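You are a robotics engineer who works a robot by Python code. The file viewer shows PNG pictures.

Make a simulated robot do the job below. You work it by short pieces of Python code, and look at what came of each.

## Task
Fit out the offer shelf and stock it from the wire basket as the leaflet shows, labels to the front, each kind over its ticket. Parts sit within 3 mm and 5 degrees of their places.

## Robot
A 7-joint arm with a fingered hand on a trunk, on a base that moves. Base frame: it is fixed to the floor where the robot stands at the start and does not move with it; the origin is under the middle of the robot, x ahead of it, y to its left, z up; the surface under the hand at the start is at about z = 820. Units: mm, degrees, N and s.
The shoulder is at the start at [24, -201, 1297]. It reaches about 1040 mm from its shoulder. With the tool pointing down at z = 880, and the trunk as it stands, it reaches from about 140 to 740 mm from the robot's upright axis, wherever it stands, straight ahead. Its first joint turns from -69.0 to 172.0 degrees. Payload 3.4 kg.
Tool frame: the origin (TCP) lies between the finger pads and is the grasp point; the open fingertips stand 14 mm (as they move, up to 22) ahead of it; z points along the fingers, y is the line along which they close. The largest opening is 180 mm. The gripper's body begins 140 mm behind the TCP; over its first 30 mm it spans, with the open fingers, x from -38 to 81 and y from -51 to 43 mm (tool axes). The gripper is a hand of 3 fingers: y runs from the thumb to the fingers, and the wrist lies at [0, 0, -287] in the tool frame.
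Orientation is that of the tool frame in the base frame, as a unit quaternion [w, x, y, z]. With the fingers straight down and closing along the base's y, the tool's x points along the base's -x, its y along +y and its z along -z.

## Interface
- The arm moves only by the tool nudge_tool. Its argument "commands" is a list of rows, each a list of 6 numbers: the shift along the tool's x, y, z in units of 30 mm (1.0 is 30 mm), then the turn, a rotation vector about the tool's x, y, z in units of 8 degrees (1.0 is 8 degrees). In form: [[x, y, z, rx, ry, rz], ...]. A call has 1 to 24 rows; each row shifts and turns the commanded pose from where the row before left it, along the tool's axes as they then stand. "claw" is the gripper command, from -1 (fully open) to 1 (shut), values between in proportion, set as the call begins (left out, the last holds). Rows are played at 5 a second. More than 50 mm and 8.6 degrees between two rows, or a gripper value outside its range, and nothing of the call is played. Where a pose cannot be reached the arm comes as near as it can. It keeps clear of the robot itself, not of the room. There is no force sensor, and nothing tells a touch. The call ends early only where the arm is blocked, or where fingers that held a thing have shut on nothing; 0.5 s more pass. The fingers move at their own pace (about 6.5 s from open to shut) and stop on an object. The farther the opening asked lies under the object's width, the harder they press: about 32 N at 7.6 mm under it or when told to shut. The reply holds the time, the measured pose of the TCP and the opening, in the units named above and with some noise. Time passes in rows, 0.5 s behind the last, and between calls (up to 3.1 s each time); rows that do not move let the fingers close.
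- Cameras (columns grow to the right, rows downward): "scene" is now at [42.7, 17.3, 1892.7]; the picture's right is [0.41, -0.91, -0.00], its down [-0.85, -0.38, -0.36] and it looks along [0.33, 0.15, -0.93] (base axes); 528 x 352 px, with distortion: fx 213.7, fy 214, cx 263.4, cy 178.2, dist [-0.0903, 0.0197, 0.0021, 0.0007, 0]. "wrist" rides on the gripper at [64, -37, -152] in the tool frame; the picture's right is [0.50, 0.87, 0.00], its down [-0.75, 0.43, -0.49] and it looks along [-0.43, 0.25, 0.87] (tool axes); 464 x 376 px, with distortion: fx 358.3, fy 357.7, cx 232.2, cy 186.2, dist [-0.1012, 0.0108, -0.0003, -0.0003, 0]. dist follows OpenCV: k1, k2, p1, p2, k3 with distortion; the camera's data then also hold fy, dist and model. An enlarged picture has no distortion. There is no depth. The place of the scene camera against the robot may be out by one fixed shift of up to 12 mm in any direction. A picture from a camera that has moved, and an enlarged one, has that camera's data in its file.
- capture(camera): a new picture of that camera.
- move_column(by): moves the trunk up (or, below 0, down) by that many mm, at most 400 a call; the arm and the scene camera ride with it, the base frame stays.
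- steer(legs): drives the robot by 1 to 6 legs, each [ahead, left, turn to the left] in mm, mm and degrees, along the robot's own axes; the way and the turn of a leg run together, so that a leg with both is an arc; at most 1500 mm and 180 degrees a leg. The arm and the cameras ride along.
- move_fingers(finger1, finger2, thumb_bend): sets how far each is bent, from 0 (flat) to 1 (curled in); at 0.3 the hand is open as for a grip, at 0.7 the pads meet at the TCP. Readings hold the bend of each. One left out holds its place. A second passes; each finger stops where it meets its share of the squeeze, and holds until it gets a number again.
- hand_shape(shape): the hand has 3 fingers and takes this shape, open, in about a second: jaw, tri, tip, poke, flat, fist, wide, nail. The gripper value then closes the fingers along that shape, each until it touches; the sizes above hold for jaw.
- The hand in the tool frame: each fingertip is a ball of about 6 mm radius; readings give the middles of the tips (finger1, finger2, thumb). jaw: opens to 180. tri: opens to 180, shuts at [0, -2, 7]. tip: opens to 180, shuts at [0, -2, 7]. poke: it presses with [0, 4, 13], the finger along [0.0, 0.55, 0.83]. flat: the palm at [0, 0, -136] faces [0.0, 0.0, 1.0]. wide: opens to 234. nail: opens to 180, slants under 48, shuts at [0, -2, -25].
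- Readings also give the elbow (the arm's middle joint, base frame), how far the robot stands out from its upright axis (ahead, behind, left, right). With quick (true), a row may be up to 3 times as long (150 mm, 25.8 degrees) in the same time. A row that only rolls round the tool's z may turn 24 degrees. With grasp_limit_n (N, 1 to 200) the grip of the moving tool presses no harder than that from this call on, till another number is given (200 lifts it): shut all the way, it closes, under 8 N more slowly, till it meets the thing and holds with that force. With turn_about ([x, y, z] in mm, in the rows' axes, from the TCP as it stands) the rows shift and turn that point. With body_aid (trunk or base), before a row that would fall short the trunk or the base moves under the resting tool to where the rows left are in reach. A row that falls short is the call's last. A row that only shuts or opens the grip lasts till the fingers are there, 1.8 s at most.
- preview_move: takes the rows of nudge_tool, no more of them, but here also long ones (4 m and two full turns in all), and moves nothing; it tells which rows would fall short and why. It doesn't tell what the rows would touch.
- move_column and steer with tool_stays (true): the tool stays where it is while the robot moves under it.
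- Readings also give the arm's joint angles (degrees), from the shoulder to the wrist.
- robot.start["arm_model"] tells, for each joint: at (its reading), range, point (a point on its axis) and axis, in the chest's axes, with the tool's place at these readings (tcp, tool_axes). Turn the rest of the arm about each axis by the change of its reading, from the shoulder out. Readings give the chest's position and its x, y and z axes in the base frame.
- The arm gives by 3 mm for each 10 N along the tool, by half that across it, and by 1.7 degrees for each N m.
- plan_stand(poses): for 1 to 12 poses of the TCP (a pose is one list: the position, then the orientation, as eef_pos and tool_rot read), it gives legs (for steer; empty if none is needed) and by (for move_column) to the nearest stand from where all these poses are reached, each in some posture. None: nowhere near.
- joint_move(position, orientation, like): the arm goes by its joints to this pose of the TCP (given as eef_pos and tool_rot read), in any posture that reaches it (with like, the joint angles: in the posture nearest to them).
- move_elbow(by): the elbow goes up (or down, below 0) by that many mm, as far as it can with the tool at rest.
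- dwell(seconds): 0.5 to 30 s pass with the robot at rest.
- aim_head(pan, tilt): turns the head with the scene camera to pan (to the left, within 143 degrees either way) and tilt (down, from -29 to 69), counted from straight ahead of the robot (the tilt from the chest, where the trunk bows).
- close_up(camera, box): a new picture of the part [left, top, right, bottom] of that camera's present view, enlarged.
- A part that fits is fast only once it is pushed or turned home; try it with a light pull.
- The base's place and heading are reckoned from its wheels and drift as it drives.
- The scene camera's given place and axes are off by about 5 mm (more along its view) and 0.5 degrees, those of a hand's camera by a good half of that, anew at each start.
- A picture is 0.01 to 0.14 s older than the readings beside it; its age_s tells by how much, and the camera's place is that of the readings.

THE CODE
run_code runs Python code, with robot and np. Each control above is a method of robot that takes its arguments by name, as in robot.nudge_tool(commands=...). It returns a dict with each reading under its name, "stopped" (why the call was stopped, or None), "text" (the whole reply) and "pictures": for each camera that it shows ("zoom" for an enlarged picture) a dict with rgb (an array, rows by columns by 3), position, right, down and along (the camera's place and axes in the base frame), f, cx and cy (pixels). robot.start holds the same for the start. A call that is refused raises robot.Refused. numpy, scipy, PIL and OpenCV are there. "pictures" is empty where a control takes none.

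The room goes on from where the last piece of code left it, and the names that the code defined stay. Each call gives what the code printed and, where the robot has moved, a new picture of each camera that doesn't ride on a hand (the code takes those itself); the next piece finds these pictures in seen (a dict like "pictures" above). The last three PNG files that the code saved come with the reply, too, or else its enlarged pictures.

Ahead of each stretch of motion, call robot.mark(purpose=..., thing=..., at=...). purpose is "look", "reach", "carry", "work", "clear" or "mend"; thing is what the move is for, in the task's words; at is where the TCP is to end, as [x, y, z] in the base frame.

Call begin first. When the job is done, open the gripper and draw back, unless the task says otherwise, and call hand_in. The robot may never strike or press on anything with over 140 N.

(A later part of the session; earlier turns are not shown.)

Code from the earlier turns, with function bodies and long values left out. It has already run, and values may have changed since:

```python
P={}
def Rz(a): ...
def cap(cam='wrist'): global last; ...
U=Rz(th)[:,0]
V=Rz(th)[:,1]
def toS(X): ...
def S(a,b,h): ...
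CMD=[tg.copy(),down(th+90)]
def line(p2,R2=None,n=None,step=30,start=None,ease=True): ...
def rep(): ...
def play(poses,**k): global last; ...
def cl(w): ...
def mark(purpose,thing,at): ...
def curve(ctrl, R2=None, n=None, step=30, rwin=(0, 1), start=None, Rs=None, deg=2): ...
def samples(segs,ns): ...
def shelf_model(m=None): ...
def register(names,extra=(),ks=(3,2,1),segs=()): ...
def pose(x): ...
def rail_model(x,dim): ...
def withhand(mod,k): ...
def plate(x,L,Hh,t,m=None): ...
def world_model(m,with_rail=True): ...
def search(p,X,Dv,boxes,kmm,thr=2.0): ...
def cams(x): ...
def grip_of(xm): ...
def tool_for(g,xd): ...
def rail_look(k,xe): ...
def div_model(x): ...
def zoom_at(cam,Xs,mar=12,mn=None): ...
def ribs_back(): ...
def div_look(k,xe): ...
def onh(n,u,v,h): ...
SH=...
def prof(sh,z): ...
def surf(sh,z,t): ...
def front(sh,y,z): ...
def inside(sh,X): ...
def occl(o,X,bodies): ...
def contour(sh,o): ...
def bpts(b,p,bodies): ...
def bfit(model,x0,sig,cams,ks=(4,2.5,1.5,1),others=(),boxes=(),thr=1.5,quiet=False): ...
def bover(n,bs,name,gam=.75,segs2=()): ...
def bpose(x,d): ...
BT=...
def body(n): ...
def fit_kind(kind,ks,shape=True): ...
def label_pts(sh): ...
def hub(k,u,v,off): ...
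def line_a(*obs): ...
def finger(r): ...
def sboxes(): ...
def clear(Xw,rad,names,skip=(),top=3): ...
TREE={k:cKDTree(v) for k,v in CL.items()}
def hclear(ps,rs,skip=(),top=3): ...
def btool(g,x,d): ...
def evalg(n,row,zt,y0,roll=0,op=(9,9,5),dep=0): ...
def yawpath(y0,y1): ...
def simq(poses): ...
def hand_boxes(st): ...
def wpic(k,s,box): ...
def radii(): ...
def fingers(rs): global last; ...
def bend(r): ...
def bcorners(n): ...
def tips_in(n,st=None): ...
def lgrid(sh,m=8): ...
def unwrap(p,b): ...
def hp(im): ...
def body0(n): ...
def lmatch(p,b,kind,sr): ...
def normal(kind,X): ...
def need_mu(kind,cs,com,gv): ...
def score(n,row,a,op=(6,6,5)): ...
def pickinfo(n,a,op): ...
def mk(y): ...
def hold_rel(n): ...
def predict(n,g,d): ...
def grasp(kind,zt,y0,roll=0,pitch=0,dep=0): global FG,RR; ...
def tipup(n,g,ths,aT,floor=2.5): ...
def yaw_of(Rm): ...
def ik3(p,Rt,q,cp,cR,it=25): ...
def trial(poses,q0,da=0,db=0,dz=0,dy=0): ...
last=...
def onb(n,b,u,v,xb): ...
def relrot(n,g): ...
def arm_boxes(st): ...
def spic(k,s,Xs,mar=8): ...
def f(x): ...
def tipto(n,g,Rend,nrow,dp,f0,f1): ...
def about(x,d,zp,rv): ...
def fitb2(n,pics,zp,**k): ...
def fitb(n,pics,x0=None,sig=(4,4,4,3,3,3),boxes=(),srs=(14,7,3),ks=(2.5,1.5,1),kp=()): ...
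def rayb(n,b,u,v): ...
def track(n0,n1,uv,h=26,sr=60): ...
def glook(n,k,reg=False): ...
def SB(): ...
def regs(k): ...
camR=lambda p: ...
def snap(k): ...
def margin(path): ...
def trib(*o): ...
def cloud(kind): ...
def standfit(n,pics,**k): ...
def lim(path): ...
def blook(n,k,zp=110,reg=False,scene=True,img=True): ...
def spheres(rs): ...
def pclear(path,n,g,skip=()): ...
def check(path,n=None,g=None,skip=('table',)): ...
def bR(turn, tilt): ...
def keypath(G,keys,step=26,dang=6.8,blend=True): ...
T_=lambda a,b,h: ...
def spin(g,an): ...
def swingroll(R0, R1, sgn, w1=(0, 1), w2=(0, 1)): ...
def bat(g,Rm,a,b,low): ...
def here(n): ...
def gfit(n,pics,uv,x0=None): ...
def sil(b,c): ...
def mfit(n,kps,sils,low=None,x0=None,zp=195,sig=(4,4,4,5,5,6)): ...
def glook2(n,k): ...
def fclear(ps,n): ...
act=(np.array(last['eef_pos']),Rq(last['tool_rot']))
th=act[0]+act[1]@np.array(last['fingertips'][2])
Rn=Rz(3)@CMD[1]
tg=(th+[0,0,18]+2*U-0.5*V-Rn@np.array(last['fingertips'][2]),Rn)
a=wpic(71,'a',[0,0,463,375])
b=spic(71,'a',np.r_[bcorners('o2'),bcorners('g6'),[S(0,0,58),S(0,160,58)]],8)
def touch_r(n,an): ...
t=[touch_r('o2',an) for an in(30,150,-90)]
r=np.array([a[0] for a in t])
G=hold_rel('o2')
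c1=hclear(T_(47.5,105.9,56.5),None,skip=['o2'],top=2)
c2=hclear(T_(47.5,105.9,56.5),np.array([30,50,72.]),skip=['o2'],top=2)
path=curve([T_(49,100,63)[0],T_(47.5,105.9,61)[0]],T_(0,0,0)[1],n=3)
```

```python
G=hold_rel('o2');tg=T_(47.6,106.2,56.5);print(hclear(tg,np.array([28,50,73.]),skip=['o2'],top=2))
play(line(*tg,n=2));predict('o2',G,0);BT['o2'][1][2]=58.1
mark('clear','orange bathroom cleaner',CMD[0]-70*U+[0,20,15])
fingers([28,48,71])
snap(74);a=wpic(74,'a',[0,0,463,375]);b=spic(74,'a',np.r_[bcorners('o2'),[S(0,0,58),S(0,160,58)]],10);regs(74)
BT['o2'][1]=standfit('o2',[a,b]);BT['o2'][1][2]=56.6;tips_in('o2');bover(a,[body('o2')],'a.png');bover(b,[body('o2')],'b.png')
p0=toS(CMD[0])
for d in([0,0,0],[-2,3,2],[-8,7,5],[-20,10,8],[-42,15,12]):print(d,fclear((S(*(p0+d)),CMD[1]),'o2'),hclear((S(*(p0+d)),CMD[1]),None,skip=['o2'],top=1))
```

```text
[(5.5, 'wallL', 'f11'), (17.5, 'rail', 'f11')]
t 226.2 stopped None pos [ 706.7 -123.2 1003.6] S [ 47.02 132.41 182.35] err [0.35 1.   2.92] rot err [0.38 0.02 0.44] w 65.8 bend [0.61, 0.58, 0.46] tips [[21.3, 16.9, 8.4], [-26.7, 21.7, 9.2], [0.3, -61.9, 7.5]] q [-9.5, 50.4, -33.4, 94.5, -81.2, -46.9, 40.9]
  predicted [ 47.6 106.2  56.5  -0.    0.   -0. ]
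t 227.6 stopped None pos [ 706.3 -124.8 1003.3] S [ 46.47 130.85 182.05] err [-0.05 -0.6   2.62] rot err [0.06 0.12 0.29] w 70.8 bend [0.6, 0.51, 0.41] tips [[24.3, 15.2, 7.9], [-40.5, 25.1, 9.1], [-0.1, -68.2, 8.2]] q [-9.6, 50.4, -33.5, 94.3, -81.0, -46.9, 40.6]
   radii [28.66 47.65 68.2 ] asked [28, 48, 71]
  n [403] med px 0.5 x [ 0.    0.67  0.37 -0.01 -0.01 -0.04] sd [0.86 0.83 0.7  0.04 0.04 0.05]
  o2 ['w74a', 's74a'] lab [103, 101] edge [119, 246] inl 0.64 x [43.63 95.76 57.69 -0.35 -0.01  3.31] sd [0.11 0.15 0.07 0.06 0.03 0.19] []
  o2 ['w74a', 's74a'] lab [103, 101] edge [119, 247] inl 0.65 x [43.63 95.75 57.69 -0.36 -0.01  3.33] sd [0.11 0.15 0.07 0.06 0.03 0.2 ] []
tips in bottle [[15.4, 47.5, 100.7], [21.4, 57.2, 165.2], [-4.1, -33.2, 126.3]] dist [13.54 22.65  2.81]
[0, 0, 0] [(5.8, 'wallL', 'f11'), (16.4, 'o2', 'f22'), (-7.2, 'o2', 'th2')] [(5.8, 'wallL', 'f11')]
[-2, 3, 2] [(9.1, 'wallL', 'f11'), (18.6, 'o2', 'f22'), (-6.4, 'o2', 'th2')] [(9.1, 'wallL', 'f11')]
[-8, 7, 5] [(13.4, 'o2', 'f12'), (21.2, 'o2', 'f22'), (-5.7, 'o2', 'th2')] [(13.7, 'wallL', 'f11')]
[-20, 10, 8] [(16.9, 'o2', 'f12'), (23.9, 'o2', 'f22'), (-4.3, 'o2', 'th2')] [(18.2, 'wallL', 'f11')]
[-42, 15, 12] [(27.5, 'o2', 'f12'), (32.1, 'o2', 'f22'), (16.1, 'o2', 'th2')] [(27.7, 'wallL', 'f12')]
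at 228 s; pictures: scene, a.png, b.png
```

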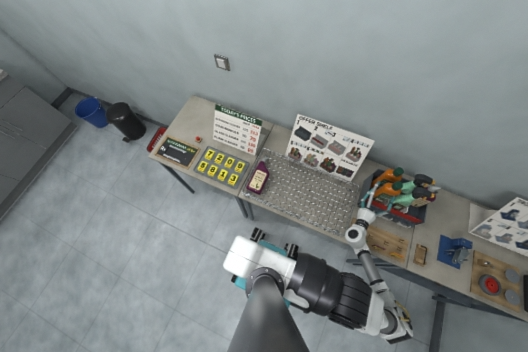

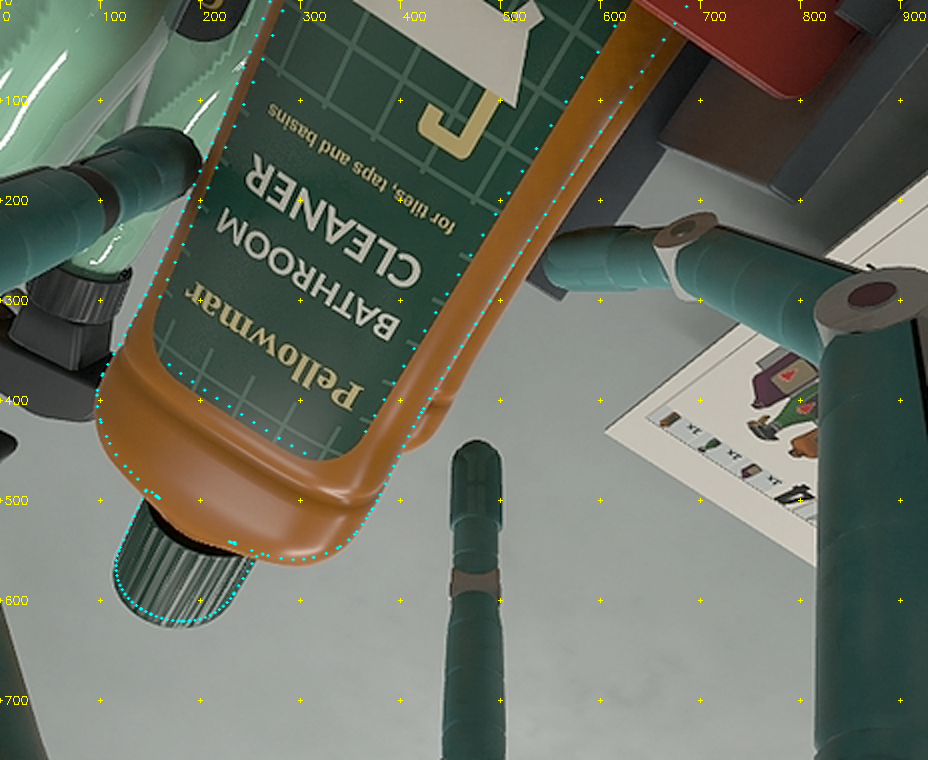

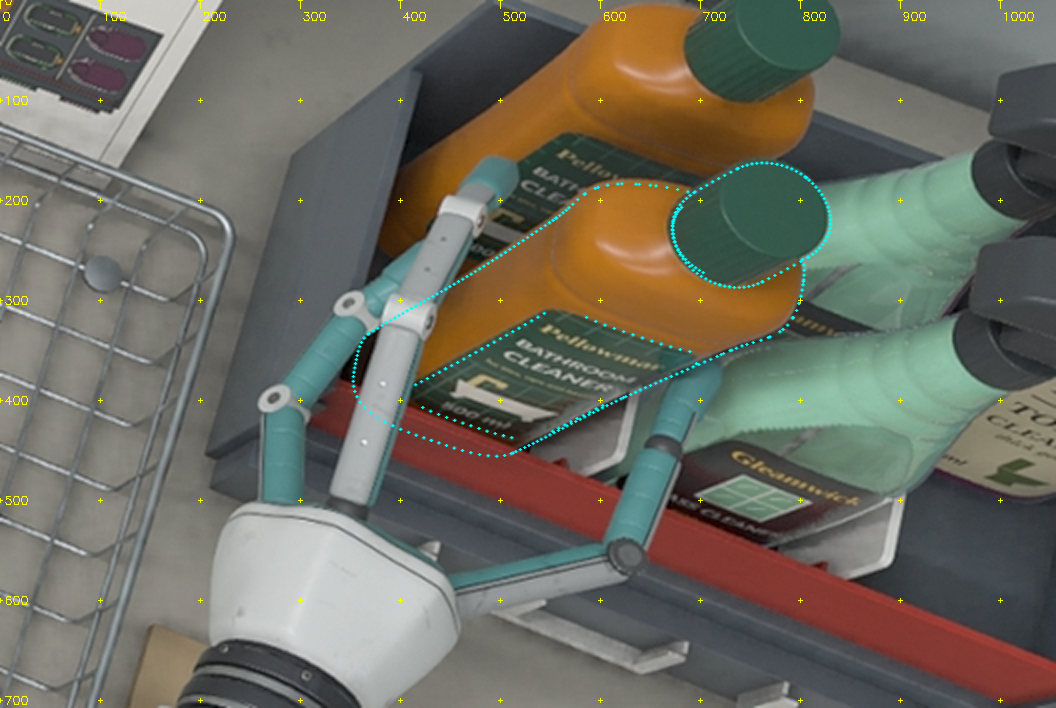

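```python
r_=robot.capture(camera='wrist');print(r_['text'][:900]);
def fresh():
    global last
    r_=robot.capture(camera='wrist')
    if 'eef_pos' in r_:last={**last,**{k:v for k,v in r_.items() if k!='pictures'}};rep()
fresh()
snap(75);a=wpic(75,'a',[0,0,463,375]);b=spic(75,'a',np.r_[bcorners('o2'),bcorners('g6'),[S(0,0,58),S(0,160,58)]],8);regs(75)
for pics in([a],[b],[a,b]):x=fitb('o2',pics,sig=(4,4,2,2,2,4),boxes=SB())
BT['o2'][1]=x;tips_in('o2');x=standfit('g6',[b]);x=standfit('o4',[b]);bover(a,[body('o2'),body('g6')],'a.png');bover(b,[body('o2'),body('g6')],'b.png')
```

```text
taken
  n [407] med px 0.49 x [ 0.01  0.66  0.33 -0.01 -0.01 -0.04] sd [0.86 0.83 0.7  0.04 0.04 0.05]
  o2 ['w75a'] lab [103] edge [125] inl 0.95 x [42.55 95.26 57.54 -0.27 -0.15  2.73] sd [0.62 0.15 0.13 0.07 0.23 0.2 ] []
  o2 ['s75a'] lab [62] edge [254] inl 0.93 x [41.11 99.46 62.17 -0.15 -0.08  2.79] sd [1.02 0.93 2.38 0.11 0.15 0.28] []
  o2 ['w75a', 's75a'] lab [103, 1] edge [122, 176] inl 0.73 x [43.23 95.12 57.68 -0.39 -0.3   3.05] sd [0.5  0.15 0.12 0.07 0.18 0.18] []
tips in bottle [[16.1, 47.5, 99.8], [22.4, 56.8, 164.4], [-2.9, -33.5, 125.0]] dist [13.76 22.73  2.68]
  g6 ['s75a'] lab [30] edge [192] inl 0.84 x [46.74 -5.83 58.1  -0.   -0.02 -0.73] sd [0.15 0.15 0.05 0.03 0.03 0.36] []
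  g6 ['s75a'] lab [30] edge [192] inl 0.84 x [46.74 -5.83 58.1  -0.   -0.02 -0.72] sd [0.15 0.15 0.05 0.03 0.03 0.36] []
  o4 ['s75a'] lab [26] edge [220] inl 0.91 x [115.75 106.85  58.1   -0.    -0.     0.35] sd [0.17 0.15 0.05 0.03 0.03 0.41] []
  o4 ['s75a'] lab [26] edge [220] inl 0.92 x [115.75 106.85  58.1   -0.    -0.     0.35] sd [0.17 0.15 0.05 0.03 0.03 0.41] []
at 228 s; pictures: a.png, b.png
```

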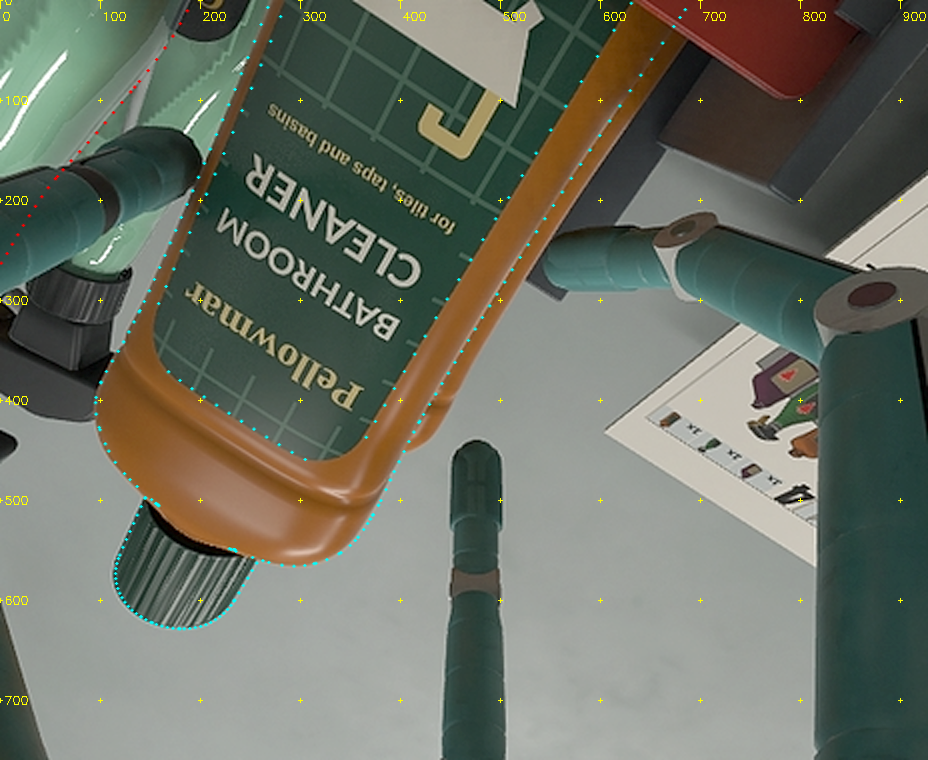

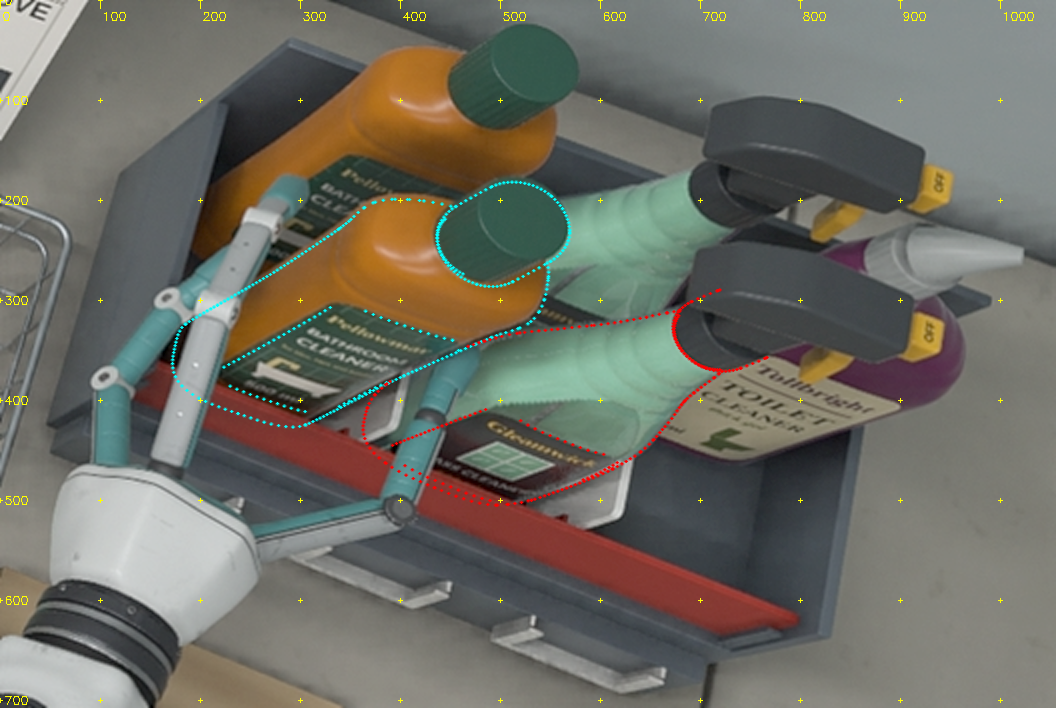

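```python
tg=CMD[0]+1.5*U+10.5*V-[0,0,3]
print(hclear((tg,CMD[1]),None,skip=['o2'],top=2))
mark('mend','orange bathroom cleaner',tg)
play(line(tg,n=4))
snap(76);a=wpic(76,'a',[0,0,463,375]);BT['o2'][1]=np.array([44,103,57.3,0,0,2.5]);b=spic(76,'a',np.r_[bcorners('o2'),[S(0,0,58),S(0,160,58)]],8);regs(76)
fitb2('o2',[a,b],120,sig=(6,6,2,3,3,4),boxes=SB());tips_in('o2');bover(a,[body('o2')],'a.png');bover(b,[body('o2')],'b.png')
```

```text
[(8.8, 'wallL', 'f11'), (18.7, 'rail', 'f11')]
t 229.8 stopped None pos [ 707.8 -113.1  999.3] S [ 49.1  142.36 178.05] err [0.97 0.5  1.62] rot err [0.14 0.03 0.2 ] w 81.0 bend [0.6, 0.51, 0.4] tips [[24.8, 14.3, 7.7], [-43.1, 25.5, 8.0], [0.0, -77.8, 6.3]] q [-8.8, 48.8, -34.0, 94.0, -81.2, -46.9, 39.3]
  n [390] med px 0.5 x [-0.04  0.75  0.57  0.   -0.02 -0.07] sd [0.86 0.86 0.72 0.04 0.04 0.05]
  o2 ['w76a', 's76a'] lab [102, 128] edge [130, 231] inl 0.67 x [ 44.6   95.25  62.8  -10.25   2.64   2.45] sd [0.18 0.16 0.08 0.06 0.08 0.21] []
  o2 ['w76a', 's76a'] lab [102, 128] edge [130, 231] inl 0.68 x [ 44.61  95.25  62.81 -10.25   2.64   2.45] sd [0.18 0.16 0.08 0.06 0.08 0.21] []
tips in bottle [[11.7, 41.9, 99.7], [13.7, 40.9, 168.5], [-11.3, -50.3, 108.5]] dist [ 7.19  4.5  15.21]
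at 230 s; pictures: scene, a.png, b.png
```

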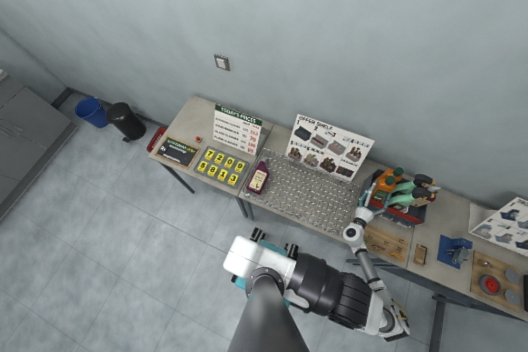

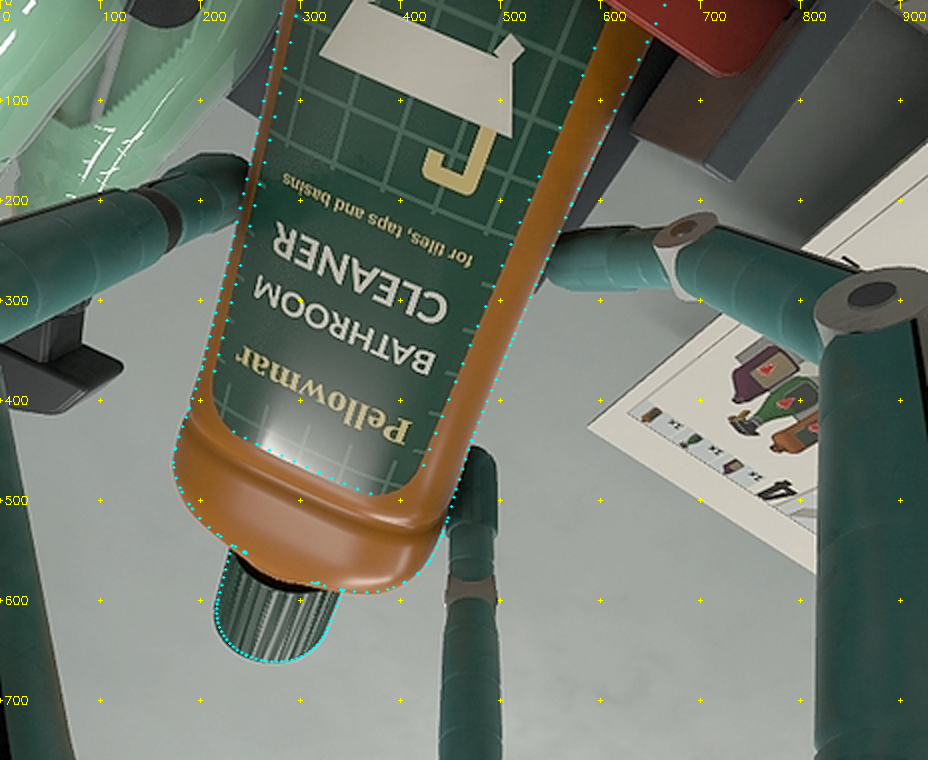

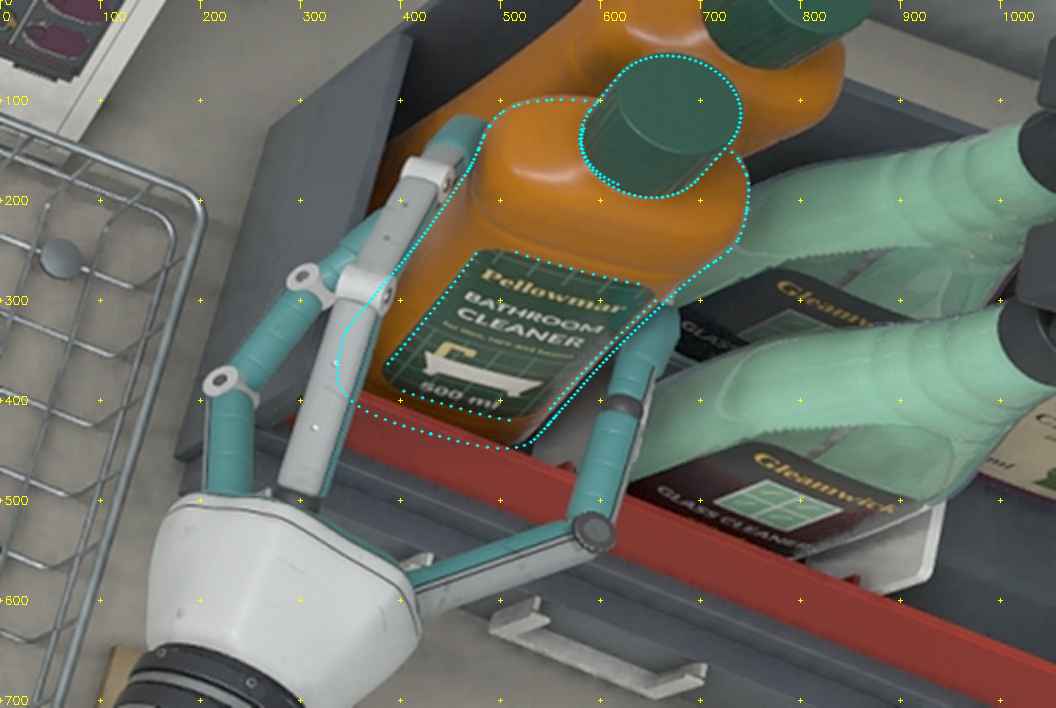

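```python
ims=[]
for i in range(6):
    r_=robot.capture(camera='wrist');p=r_['pictures']['wrist'];ims.append(p['rgb'][:330,:400]);print({k:v for k,v in r_.items() if k not in('pictures','text')}.keys() if i==0 else '',p.get('age_s'),toS(p['position']))
from PIL import Image
Image.fromarray(np.vstack([np.hstack(ims[:3]),np.hstack(ims[3:])])).save('a.png')
```

```text
dict_keys(['stopped', 'taken']) 0.038 [-109.78  134.77  118.55]
 0.038 [-109.78  134.77  118.55]
 0.038 [-109.78  134.77  118.55]
 0.038 [-109.78  134.77  118.55]
 0.038 [-109.78  134.77  118.55]
 0.038 [-109.78  134.77  118.55]
at 230 s; pictures: a.png
```

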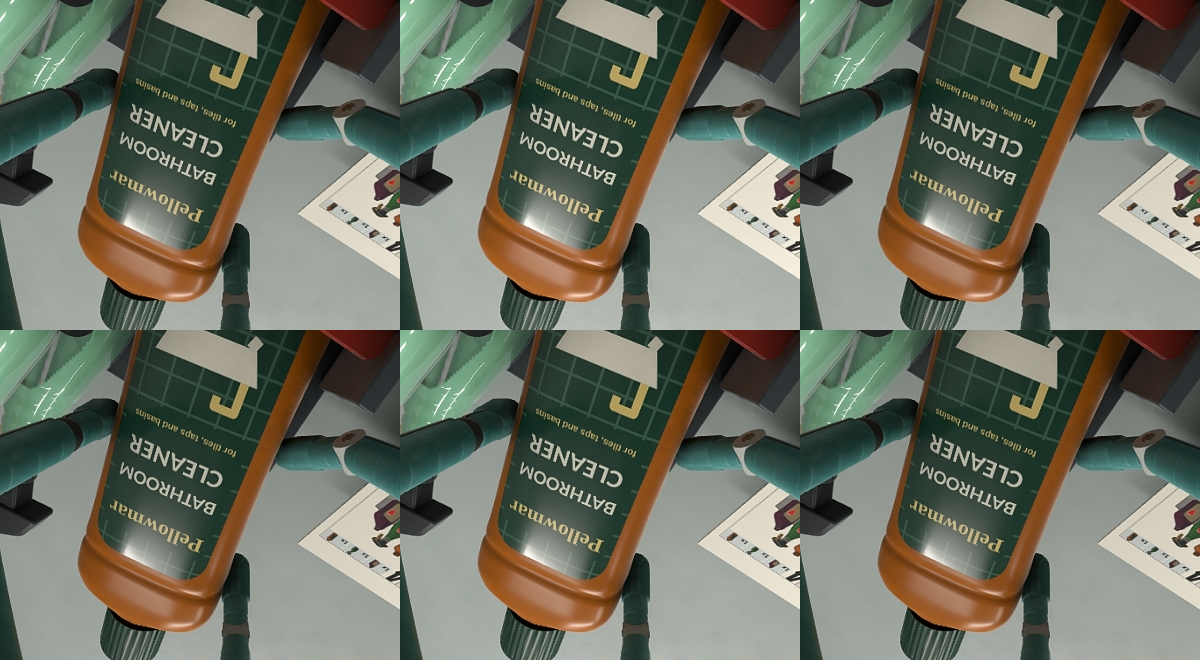

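```python
ims=[]
for i in range(2):
    last=robot.dwell(seconds=.5);rep();p=cap();ims.append(p['rgb']);print(toS(p['position']))
Image.fromarray(np.hstack(ims)).save('a.png')
```

```text
t 230.5 stopped None pos [ 707.2 -111.6  998.2] S [ 48.64 143.91 176.95] err [0.37 2.   0.52] rot err [0.06 0.12 0.45] w 78.0 bend [0.6, 0.52, 0.43] tips [[25.5, 15.7, 7.9], [-43.1, 19.8, 7.2], [-0.2, -75.7, 5.3]] q [-8.8, 48.8, -34.1, 94.0, -81.2, -46.9, 39.3]
[-110.36  136.03  117.65]
t 231.2 stopped None pos [ 708.  -112.2  998.8] S [ 49.38 143.23 177.55] err [1.17 1.4  1.12] rot err [-0.01  0.2   0.37] w 66.1 bend [0.6, 0.51, 0.42] tips [[25.5, 15.7, 7.9], [-42.3, 26.9, 7.8], [0.2, -62.0, 9.0]] q [-8.9, 48.8, -34.0, 94.1, -81.2, -46.9, 39.2]
[-109.07  134.8   118.85]
at 231 s; pictures: scene, a.png
```

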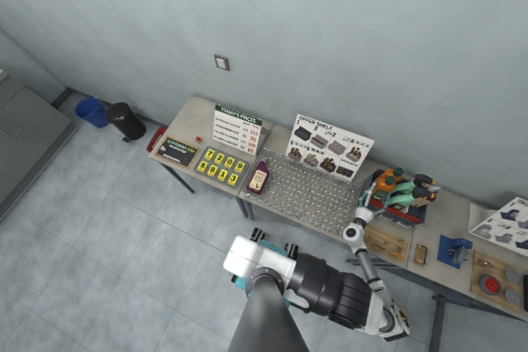

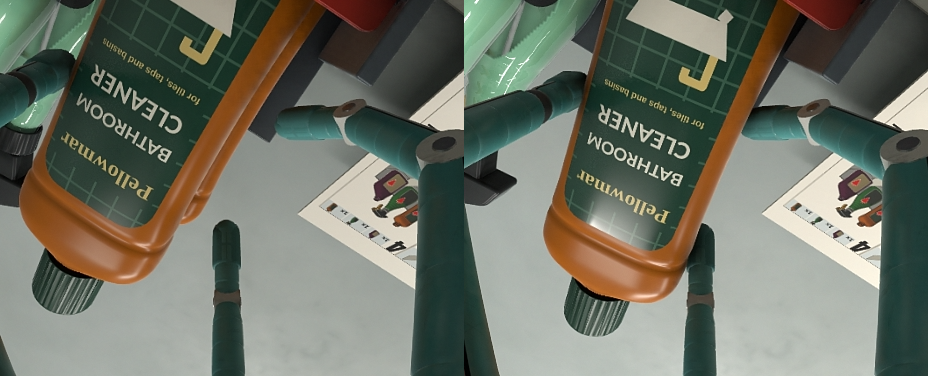

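```python
print(hclear(CMD,np.array([29,49,102.]),skip=['o2'],top=2))
if hclear(CMD,np.array([29,49,102.]),skip=['o2'],top=1)[0][0]>3:
    fingers([None,None,101]);ims=[cap()['rgb']]
    last=robot.dwell(seconds=.7);rep();ims.append(cap()['rgb']);Image.fromarray(np.hstack(ims)).save('c.png')
    snap(77);a=wpic(77,'a',[0,0,463,375]);BT['o2'][1]=np.array([44,96,57.3,0,0,2.5]);b=spic(77,'a',np.r_[bcorners('o2'),bcorners('g6'),[S(0,0,58),S(0,160,58)]],8);regs(77)
    fitb2('o2',[a,b],120,sig=(6,6,2,3,3,4),boxes=SB());tips_in('o2');bover(a,[body('o2')],'a.png');bover(b,[body('o2'),body('g6')],'b.png')
```

```text
[(7.6, 'g6', 'th2'), (8.0, 'wallL', 'f11')]
t 233.4 stopped None pos [ 708.  -113.2  997.4] S [ 49.28 142.24 176.15] err [ 1.17  0.4  -0.28] rot err [0.23 0.19 0.28] w 101.8 bend [0.6, 0.51, 0.26] tips [[25.5, 15.7, 7.9], [-42.3, 24.9, 6.5], [-0.7, -99.2, 6.6]] q [-8.8, 48.9, -34.0, 93.9, -81.3, -46.8, 39.7]
   radii [29.95 49.08 99.2 ] asked [None, None, 101]
t 234.1 stopped None pos [ 708.  -113.2  997.4] S [ 49.28 142.24 176.15] err [ 1.17  0.4  -0.28] rot err [0.15 0.2  0.37] w 101.8 bend [0.6, 0.51, 0.26] tips [[25.5, 15.7, 7.9], [-42.3, 24.9, 6.5], [-0.7, -99.2, 6.6]] q [-8.8, 48.9, -34.0, 93.9, -81.3, -46.8, 39.7]
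  n [388] med px 0.48 x [-0.04  0.7   0.45 -0.   -0.02 -0.04] sd [0.86 0.86 0.71 0.04 0.04 0.05]
  o2 ['w77a', 's77a'] lab [104, 55] edge [96, 273] inl 0.74 x [ 47.96 102.25  56.93  -0.38  -0.19   7.07] sd [0.26 0.15 0.09 0.07 0.1  0.18] []
  o2 ['w77a', 's77a'] lab [104, 55] edge [96, 273] inl 0.74 x [ 47.96 102.26  56.93  -0.38  -0.19   7.08] sd [0.26 0.15 0.09 0.07 0.1  0.18] []
tips in bottle [[17.9, 51.3, 93.5], [22.2, 60.2, 161.2], [-17.8, -57.7, 120.8]] dist [17.99 26.02 23.73]
at 234 s; pictures: scene, c.png, a.png, b.png
```

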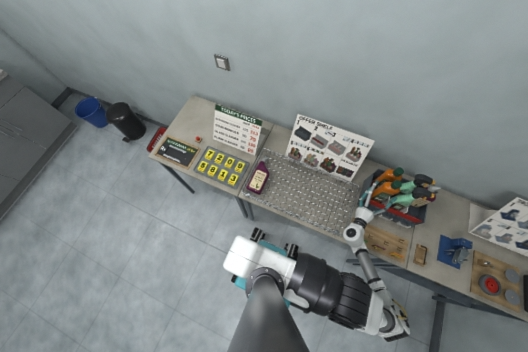

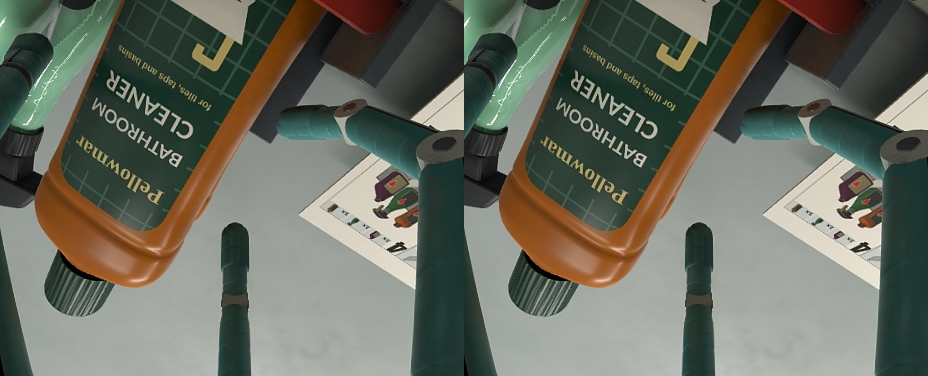

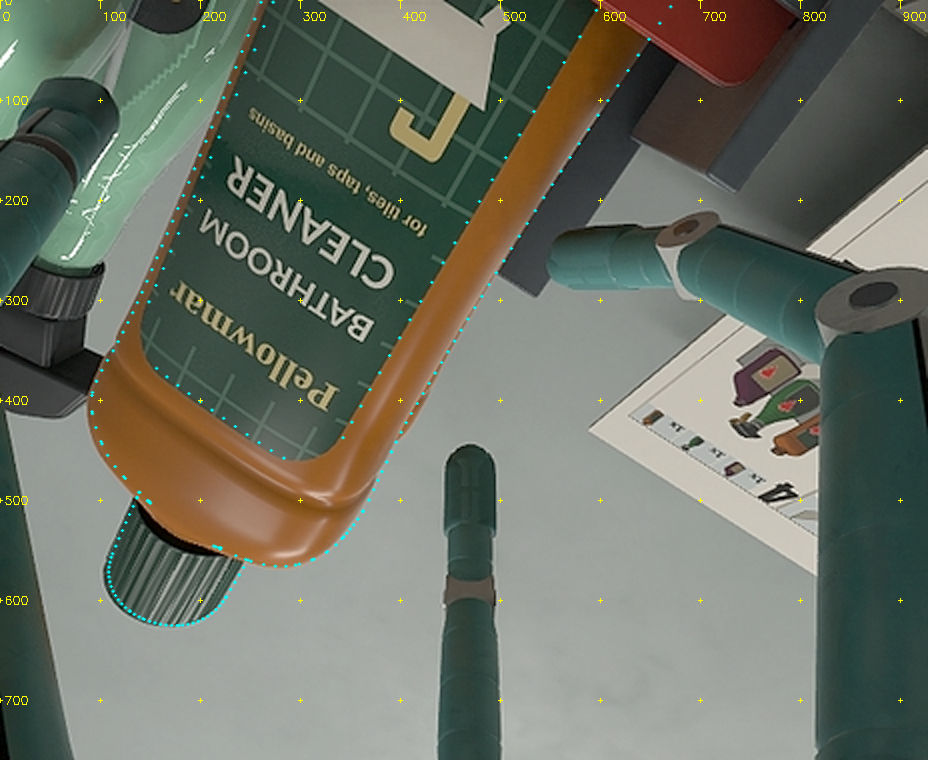

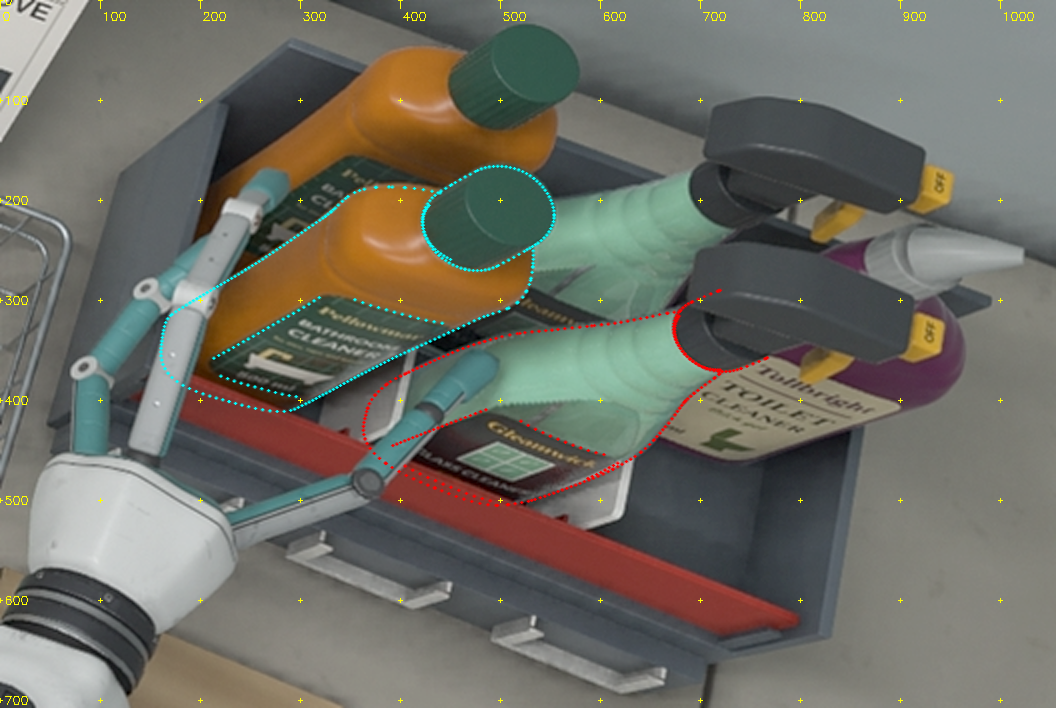

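```python
BT['o2'][1][2:5]=[56.9,0,0];BT['g6'][1]=standfit('g6',['s77a'])
g,rs,cs=grasp('o',126,-25,7,0,-6);print(rs,cs.round(0).tolist());pk=btool(g,BT['o2'][1],0)
op=np.array([33,55,84.]);print(hclear(CMD,op,top=3))
path=line(*pk,n=4)
for p in path:print(toS(p[0]),hclear(p,op,top=3))
print(hclear(btool(g,[47.8,105.9,57.5,0,0,0],0),np.array([34,60,86.]),top=3))
```

```text
g6 ['s77a'] lab [28] edge [207] inl 0.84 x [46.69 -5.89 58.1   0.   -0.02 -0.55] sd [0.15 0.15 0.05 0.03 0.03 0.32] []
  g6 ['s77a'] lab [29] edge [208] inl 0.84 x [46.69 -5.89 58.1   0.   -0.02 -0.55] sd [0.15 0.15 0.05 0.03 0.03 0.31] []
[26. 47. 66.] [[1.0, 36.0, 106.0], [1.0, 39.0, 170.0], [1.0, -36.0, 118.0]]
[(1.6, 'o2', 'th2'), (6.8, 'wallL', 'f11'), (16.9, 'rail', 'f11')]
[ 46.22 138.78 177.75] [(4.2, 'o2', 'th2'), (6.4, 'wallL', 'f11'), (16.5, 'rail', 'f11')]
[ 43.5  134.14 179.67] [(5.8, 'wallL', 'f11'), (6.9, 'o2', 'f12'), (12.7, 'g6', 'th2')]
[ 40.78 129.5  181.59] [(4.2, 'o2', 'f12'), (7.9, 'g6', 'th2'), (8.6, 'wallL', 'f11')]
[ 38.92 126.33 182.9 ] [(0.3, 'o2', 'f22'), (4.6, 'g6', 'th2'), (10.9, 'wallL', 'f11')]
[(5.1, 'o2', 'f22'), (7.7, 'g6', 'th2'), (10.1, 'wallL', 'f11')]
at 234 s; pictures: none, as the robot has not moved
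```

```python
g,rs,cs=grasp('o',126,-25.7,7,0,-6.5);pk=btool(g,BT['o2'][1],0)
mark('mend','orange bathroom cleaner',pk[0])
fingers([33,55,85]);play(line(*pk,n=4));fingers(rs-[3,4,10])
G=hold_rel('o2');blook('o2',78,reg=True);relrot('o2',G)
```

```text
t 235.0 stopped None pos [ 708.  -113.2  997.4] S [ 49.28 142.24 176.15] err [ 1.17  0.4  -0.28] rot err [0.15 0.2  0.37] w 91.5 bend [0.58, 0.48, 0.35] tips [[29.1, 17.3, 7.9], [-47.5, 28.6, 6.9], [0.5, -86.2, 7.0]] q [-8.8, 48.9, -34.0, 93.9, -81.3, -46.8, 39.7]
   radii [33.85 55.45 86.2 ] asked [33, 55, 85]
t 236.9 stopped None pos [ 696.9 -130.4 1004.2] S [ 36.58 126.19 182.95] err [-1.68 -0.94  0.05] rot err [0.   0.12 0.07] w 91.5 bend [0.58, 0.48, 0.35] tips [[29.1, 17.3, 7.9], [-47.5, 28.6, 6.9], [0.5, -86.2, 7.0]] q [-5.3, 64.5, -39.9, 88.0, -105.4, -42.6, 83.7]
t 238.3 stopped None pos [ 698.  -131.9 1004.1] S [ 37.53 124.59 182.85] err [-0.58 -2.44 -0.05] rot err [-0.24  0.1  -0.01] w 63.3 bend [0.64, 0.55, 0.48] tips [[15.8, 13.6, 5.5], [-36.6, 20.0, 5.9], [-0.4, -62.4, 6.2]] q [-5.3, 64.5, -39.9, 88.0, -105.4, -42.5, 83.4]
   radii [20.85 41.71 62.4 ] asked [21.5 40.5 57. ]
  n [463] med px 0.5 x [-0.08  0.7   0.24 -0.02 -0.   -0.01] sd [0.85 0.79 0.7  0.04 0.04 0.04]
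  o2 ['w78a', 's78a'] lab [111, 2] edge [120, 149] inl 0.79 x [ 46.04 106.47  59.14   2.71  -2.09   7.02] sd [0.39 0.16 0.11 0.06 0.14 0.22] []
  o2 ['w78a', 's78a'] lab [111, 0] edge [120, 154] inl 0.78 x [ 46.29 106.51  59.21   2.72  -2.17   7.04] sd [0.38 0.16 0.11 0.06 0.13 0.22] []
tips in bottle [[3.4, 39.3, 107.8], [6.1, 41.8, 160.5], [4.5, -37.7, 118.4]] dist [3.61 4.59 2.02]
  turned in hand (bottle axes x back,y left,z up) [ 2.58 -2.33 -0.04] TCP in bottle [ -0.38  26.82 122.72] lowest 57.7
at 238 s; pictures: scene, a.png, b.png
```

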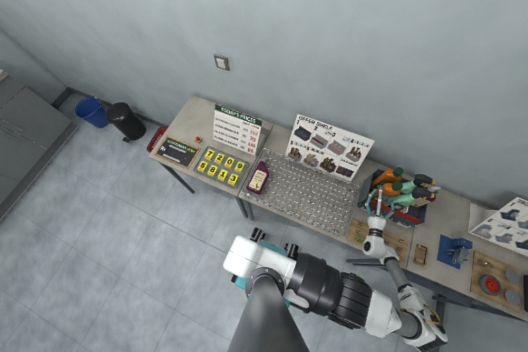

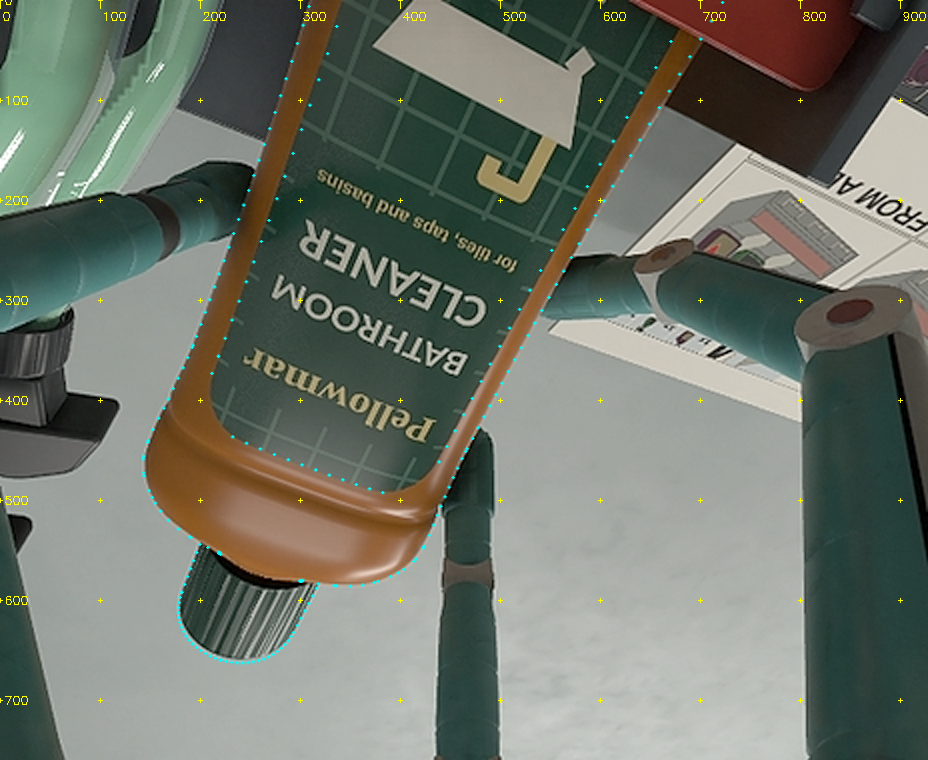

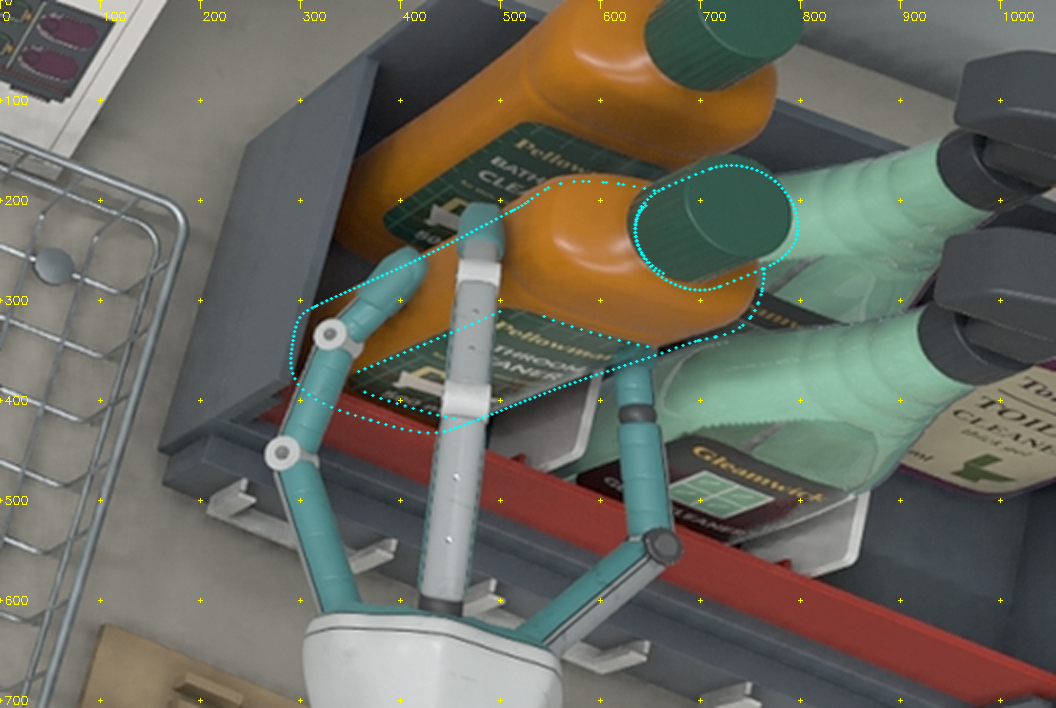

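```python
x=fitb('o2',['s78a'],x0=BT['o2'][1]+[3,0,-.7,0,0,0],sig=(4,4,.5,3,3,3),boxes=SB(),ks=(5,3,1.5,1));x=fitb('o2',['w78a','s78a'],x0=x,boxes=SB(),srs=(7,3));BT['o2'][1]=x;tips_in('o2')
G=hold_rel('o2');path=curve([T_(48,106,61.5)[0],T_(47.8,105.9,60)[0]],T_(0,0,0)[1],n=3)
if check(path,'o2',G):
    play(path);predict('o2',G,0);blook('o2',79,reg=True);relrot('o2',G)
    x=fitb('o2',['s79a'],sig=(4,4,.1,3,3,3),boxes=SB(),ks=(5,3,1.5,1));x=fitb('o2',['w79a'],boxes=SB())
```

```text
o2 ['s78a'] lab [32] edge [218] inl 0.83 x [ 43.47 108.69  58.87   2.57  -0.97   7.17] sd [0.37 0.35 0.53 0.1  0.1  0.26] []
  o2 ['w78a', 's78a'] lab [111, 2] edge [120, 149] inl 0.79 x [ 45.89 106.48  59.1    2.72  -2.04   7.03] sd [0.41 0.16 0.12 0.06 0.14 0.22] []
tips in bottle [[3.5, 39.3, 107.9], [6.1, 41.8, 160.6], [4.7, -37.7, 118.5]] dist [3.6  4.61 2.03]
rows 3 lim (np.float64(3.7), np.float64(3.2)) preview True joints (np.float64(0.0), array([ 59.,  82., 108.,  53.,  62.,  74.,  93.])) ((0.6, 'base'), (16.4, 'wallL', 'f11'))
t 239.5 stopped None pos [ 705.1 -122.8 1002.9] S [ 45.47 132.96 181.65] err [-2.09  0.03 -1.16] rot err [ 0.33 -0.06  0.3 ] w 63.6 bend [0.61, 0.55, 0.44] tips [[22.9, 12.9, 7.8], [-33.5, 21.3, 6.5], [-1.0, -61.3, 7.8]] q [-8.0, 59.4, -35.8, 91.8, -93.4, -40.6, 65.3]
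  predicted [ 47.8 105.9  60.    0.   -0.   -0. ]
  n [408] med px 0.48 x [-0.05  0.77  0.42 -0.01 -0.01 -0.04] sd [0.86 0.84 0.71 0.04 0.04 0.04]
  o2 ['w79a', 's79a'] lab [102, 53] edge [110, 214] inl 0.71 x [ 44.46 107.39  57.98  -0.61   1.87   3.55] sd [0.29 0.2  0.09 0.08 0.11 0.26] []
  o2 ['w79a', 's79a'] lab [102, 65] edge [104, 227] inl 0.69 x [ 44.34 107.33  57.96  -0.65   1.97   3.46] sd [0.28 0.21 0.09 0.08 0.1  0.27] []
tips in bottle [[6.9, 38.8, 102.4], [6.0, 41.9, 159.3], [2.8, -37.2, 119.1]] dist [3.35 4.66 1.61]
  turned in hand (bottle axes x back,y left,z up) [-0.65  1.97  3.46] TCP in bottle [  0.39  23.88 125.2 ] lowest 57.3
  o2 ['s79a'] lab [73] edge [243] inl 0.85 x [ 43.82 108.55  57.97  -0.38   2.19   2.44] sd [0.28 0.24 0.1  0.09 0.11 0.25] []
  o2 ['w79a'] lab [102] edge [118] inl 0.99 x [ 41.75 106.96  57.28  -0.5    2.18   2.65] sd [0.57 0.16 0.11 0.06 0.23 0.23] []
at 239 s; pictures: scene, a.png, b.png
```

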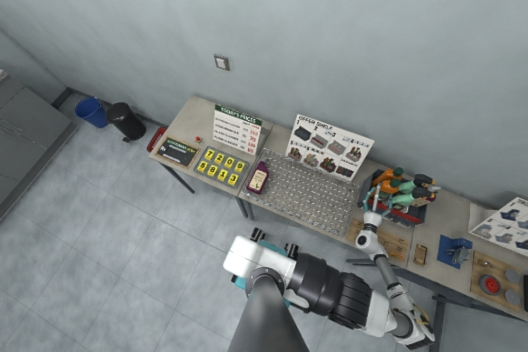

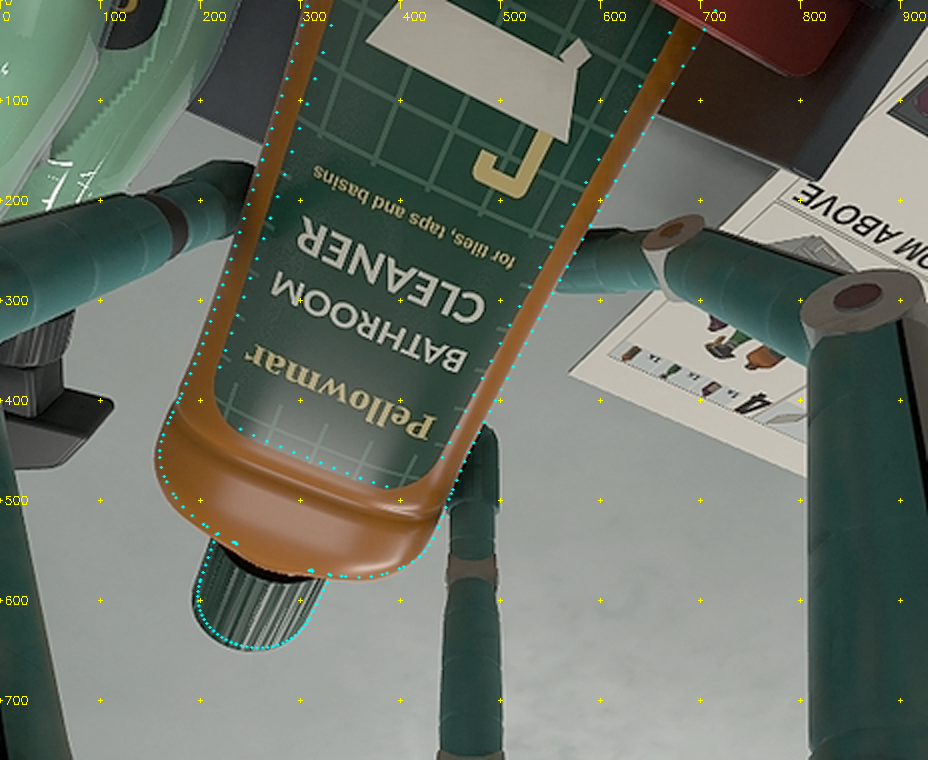

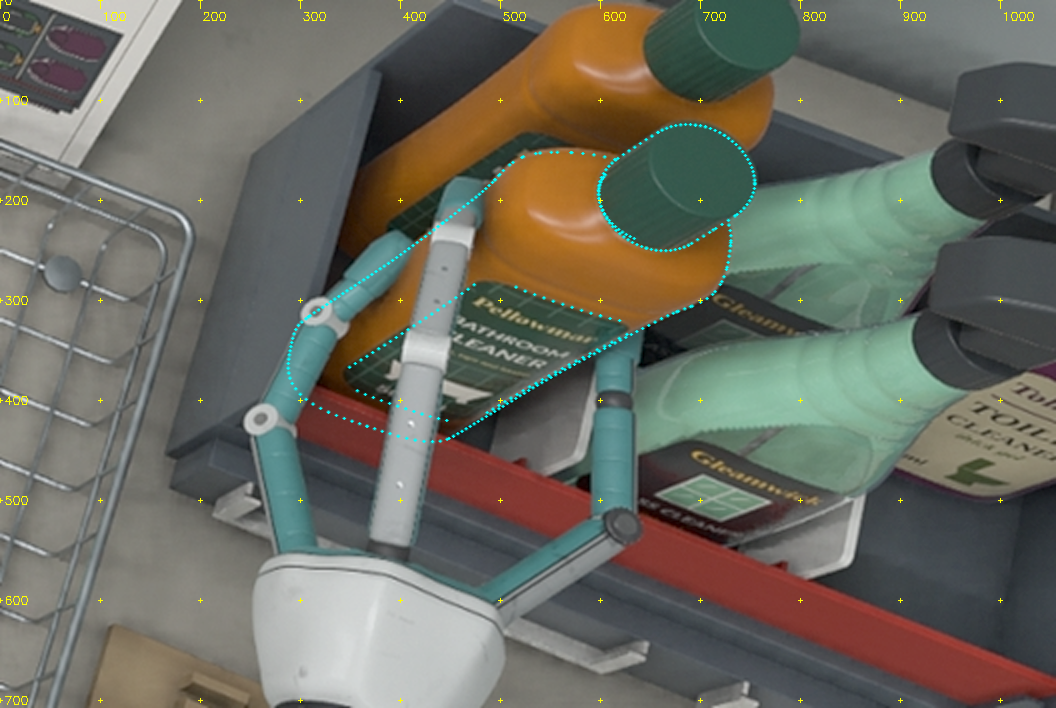

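```python
BT['o2'][1]=np.array([44,107.4,57.8,-.3,1.9,2.8]);G=hold_rel('o2')
play(line(*T_(47.5,105.9,63),n=2));predict('o2',G,0);blook('o2',80,reg=True);relrot('o2',G)
x=fitb('o2',['s80a'],sig=(4,4,.1,3,3,3),boxes=SB(),ks=(5,3,1.5,1));x=fitb('o2',['w80a'],boxes=SB());print(P['s80a'].get('age_s'),P['w80a'].get('age_s'),cap('scene').get('age_s'))
```

```text
t 240.4 stopped None pos [ 708.5 -124.3 1008.1] S [ 48.71 131.14 186.85] err [ 0.52  0.72 -1.36] rot err [0.44 0.22 0.35] w 63.1 bend [0.62, 0.53, 0.46] tips [[17.5, 18.1, 8.5], [-39.1, 22.7, 7.7], [0.6, -58.3, 7.7]] q [-8.6, 57.0, -34.8, 92.1, -91.5, -42.9, 61.9]
  predicted [ 47.5 105.9  63.   -0.    0.   -0. ]
  n [408] med px 0.49 x [-0.01  0.65  0.26 -0.02  0.   -0.01] sd [0.86 0.83 0.7  0.04 0.04 0.04]
  o2 ['w80a', 's80a'] lab [114, 63] edge [113, 230] inl 0.74 x [ 48.71 117.72  65.31   3.13  -0.04  -0.51] sd [0.27 0.15 0.08 0.06 0.11 0.23] []
  o2 ['w80a', 's80a'] lab [114, 63] edge [113, 230] inl 0.76 x [ 48.72 117.73  65.32   3.13  -0.04  -0.5 ] sd [0.27 0.15 0.08 0.06 0.11 0.22] []
tips in bottle [[8.9, 38.5, 103.7], [8.7, 41.0, 160.5], [5.6, -38.4, 117.9]] dist [3.26 4.03 2.68]
  turned in hand (bottle axes x back,y left,z up) [ 3.13 -0.04 -0.5 ] TCP in bottle [ -0.65  19.44 122.01] lowest 63.7
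  o2 ['s80a'] lab [62] edge [233] inl 0.85 x [ 48.19 119.56  65.33   3.55   0.12  -1.31] sd [0.29 0.29 0.1  0.1  0.11 0.27] []
  o2 ['w80a'] lab [115] edge [114] inl 0.98 x [ 47.97 117.66  65.1    3.29  -0.07  -1.14] sd [0.55 0.15 0.12 0.06 0.23 0.24] []
0.031 0.051 0.031
at 240 s; pictures: scene, a.png, b.png
```

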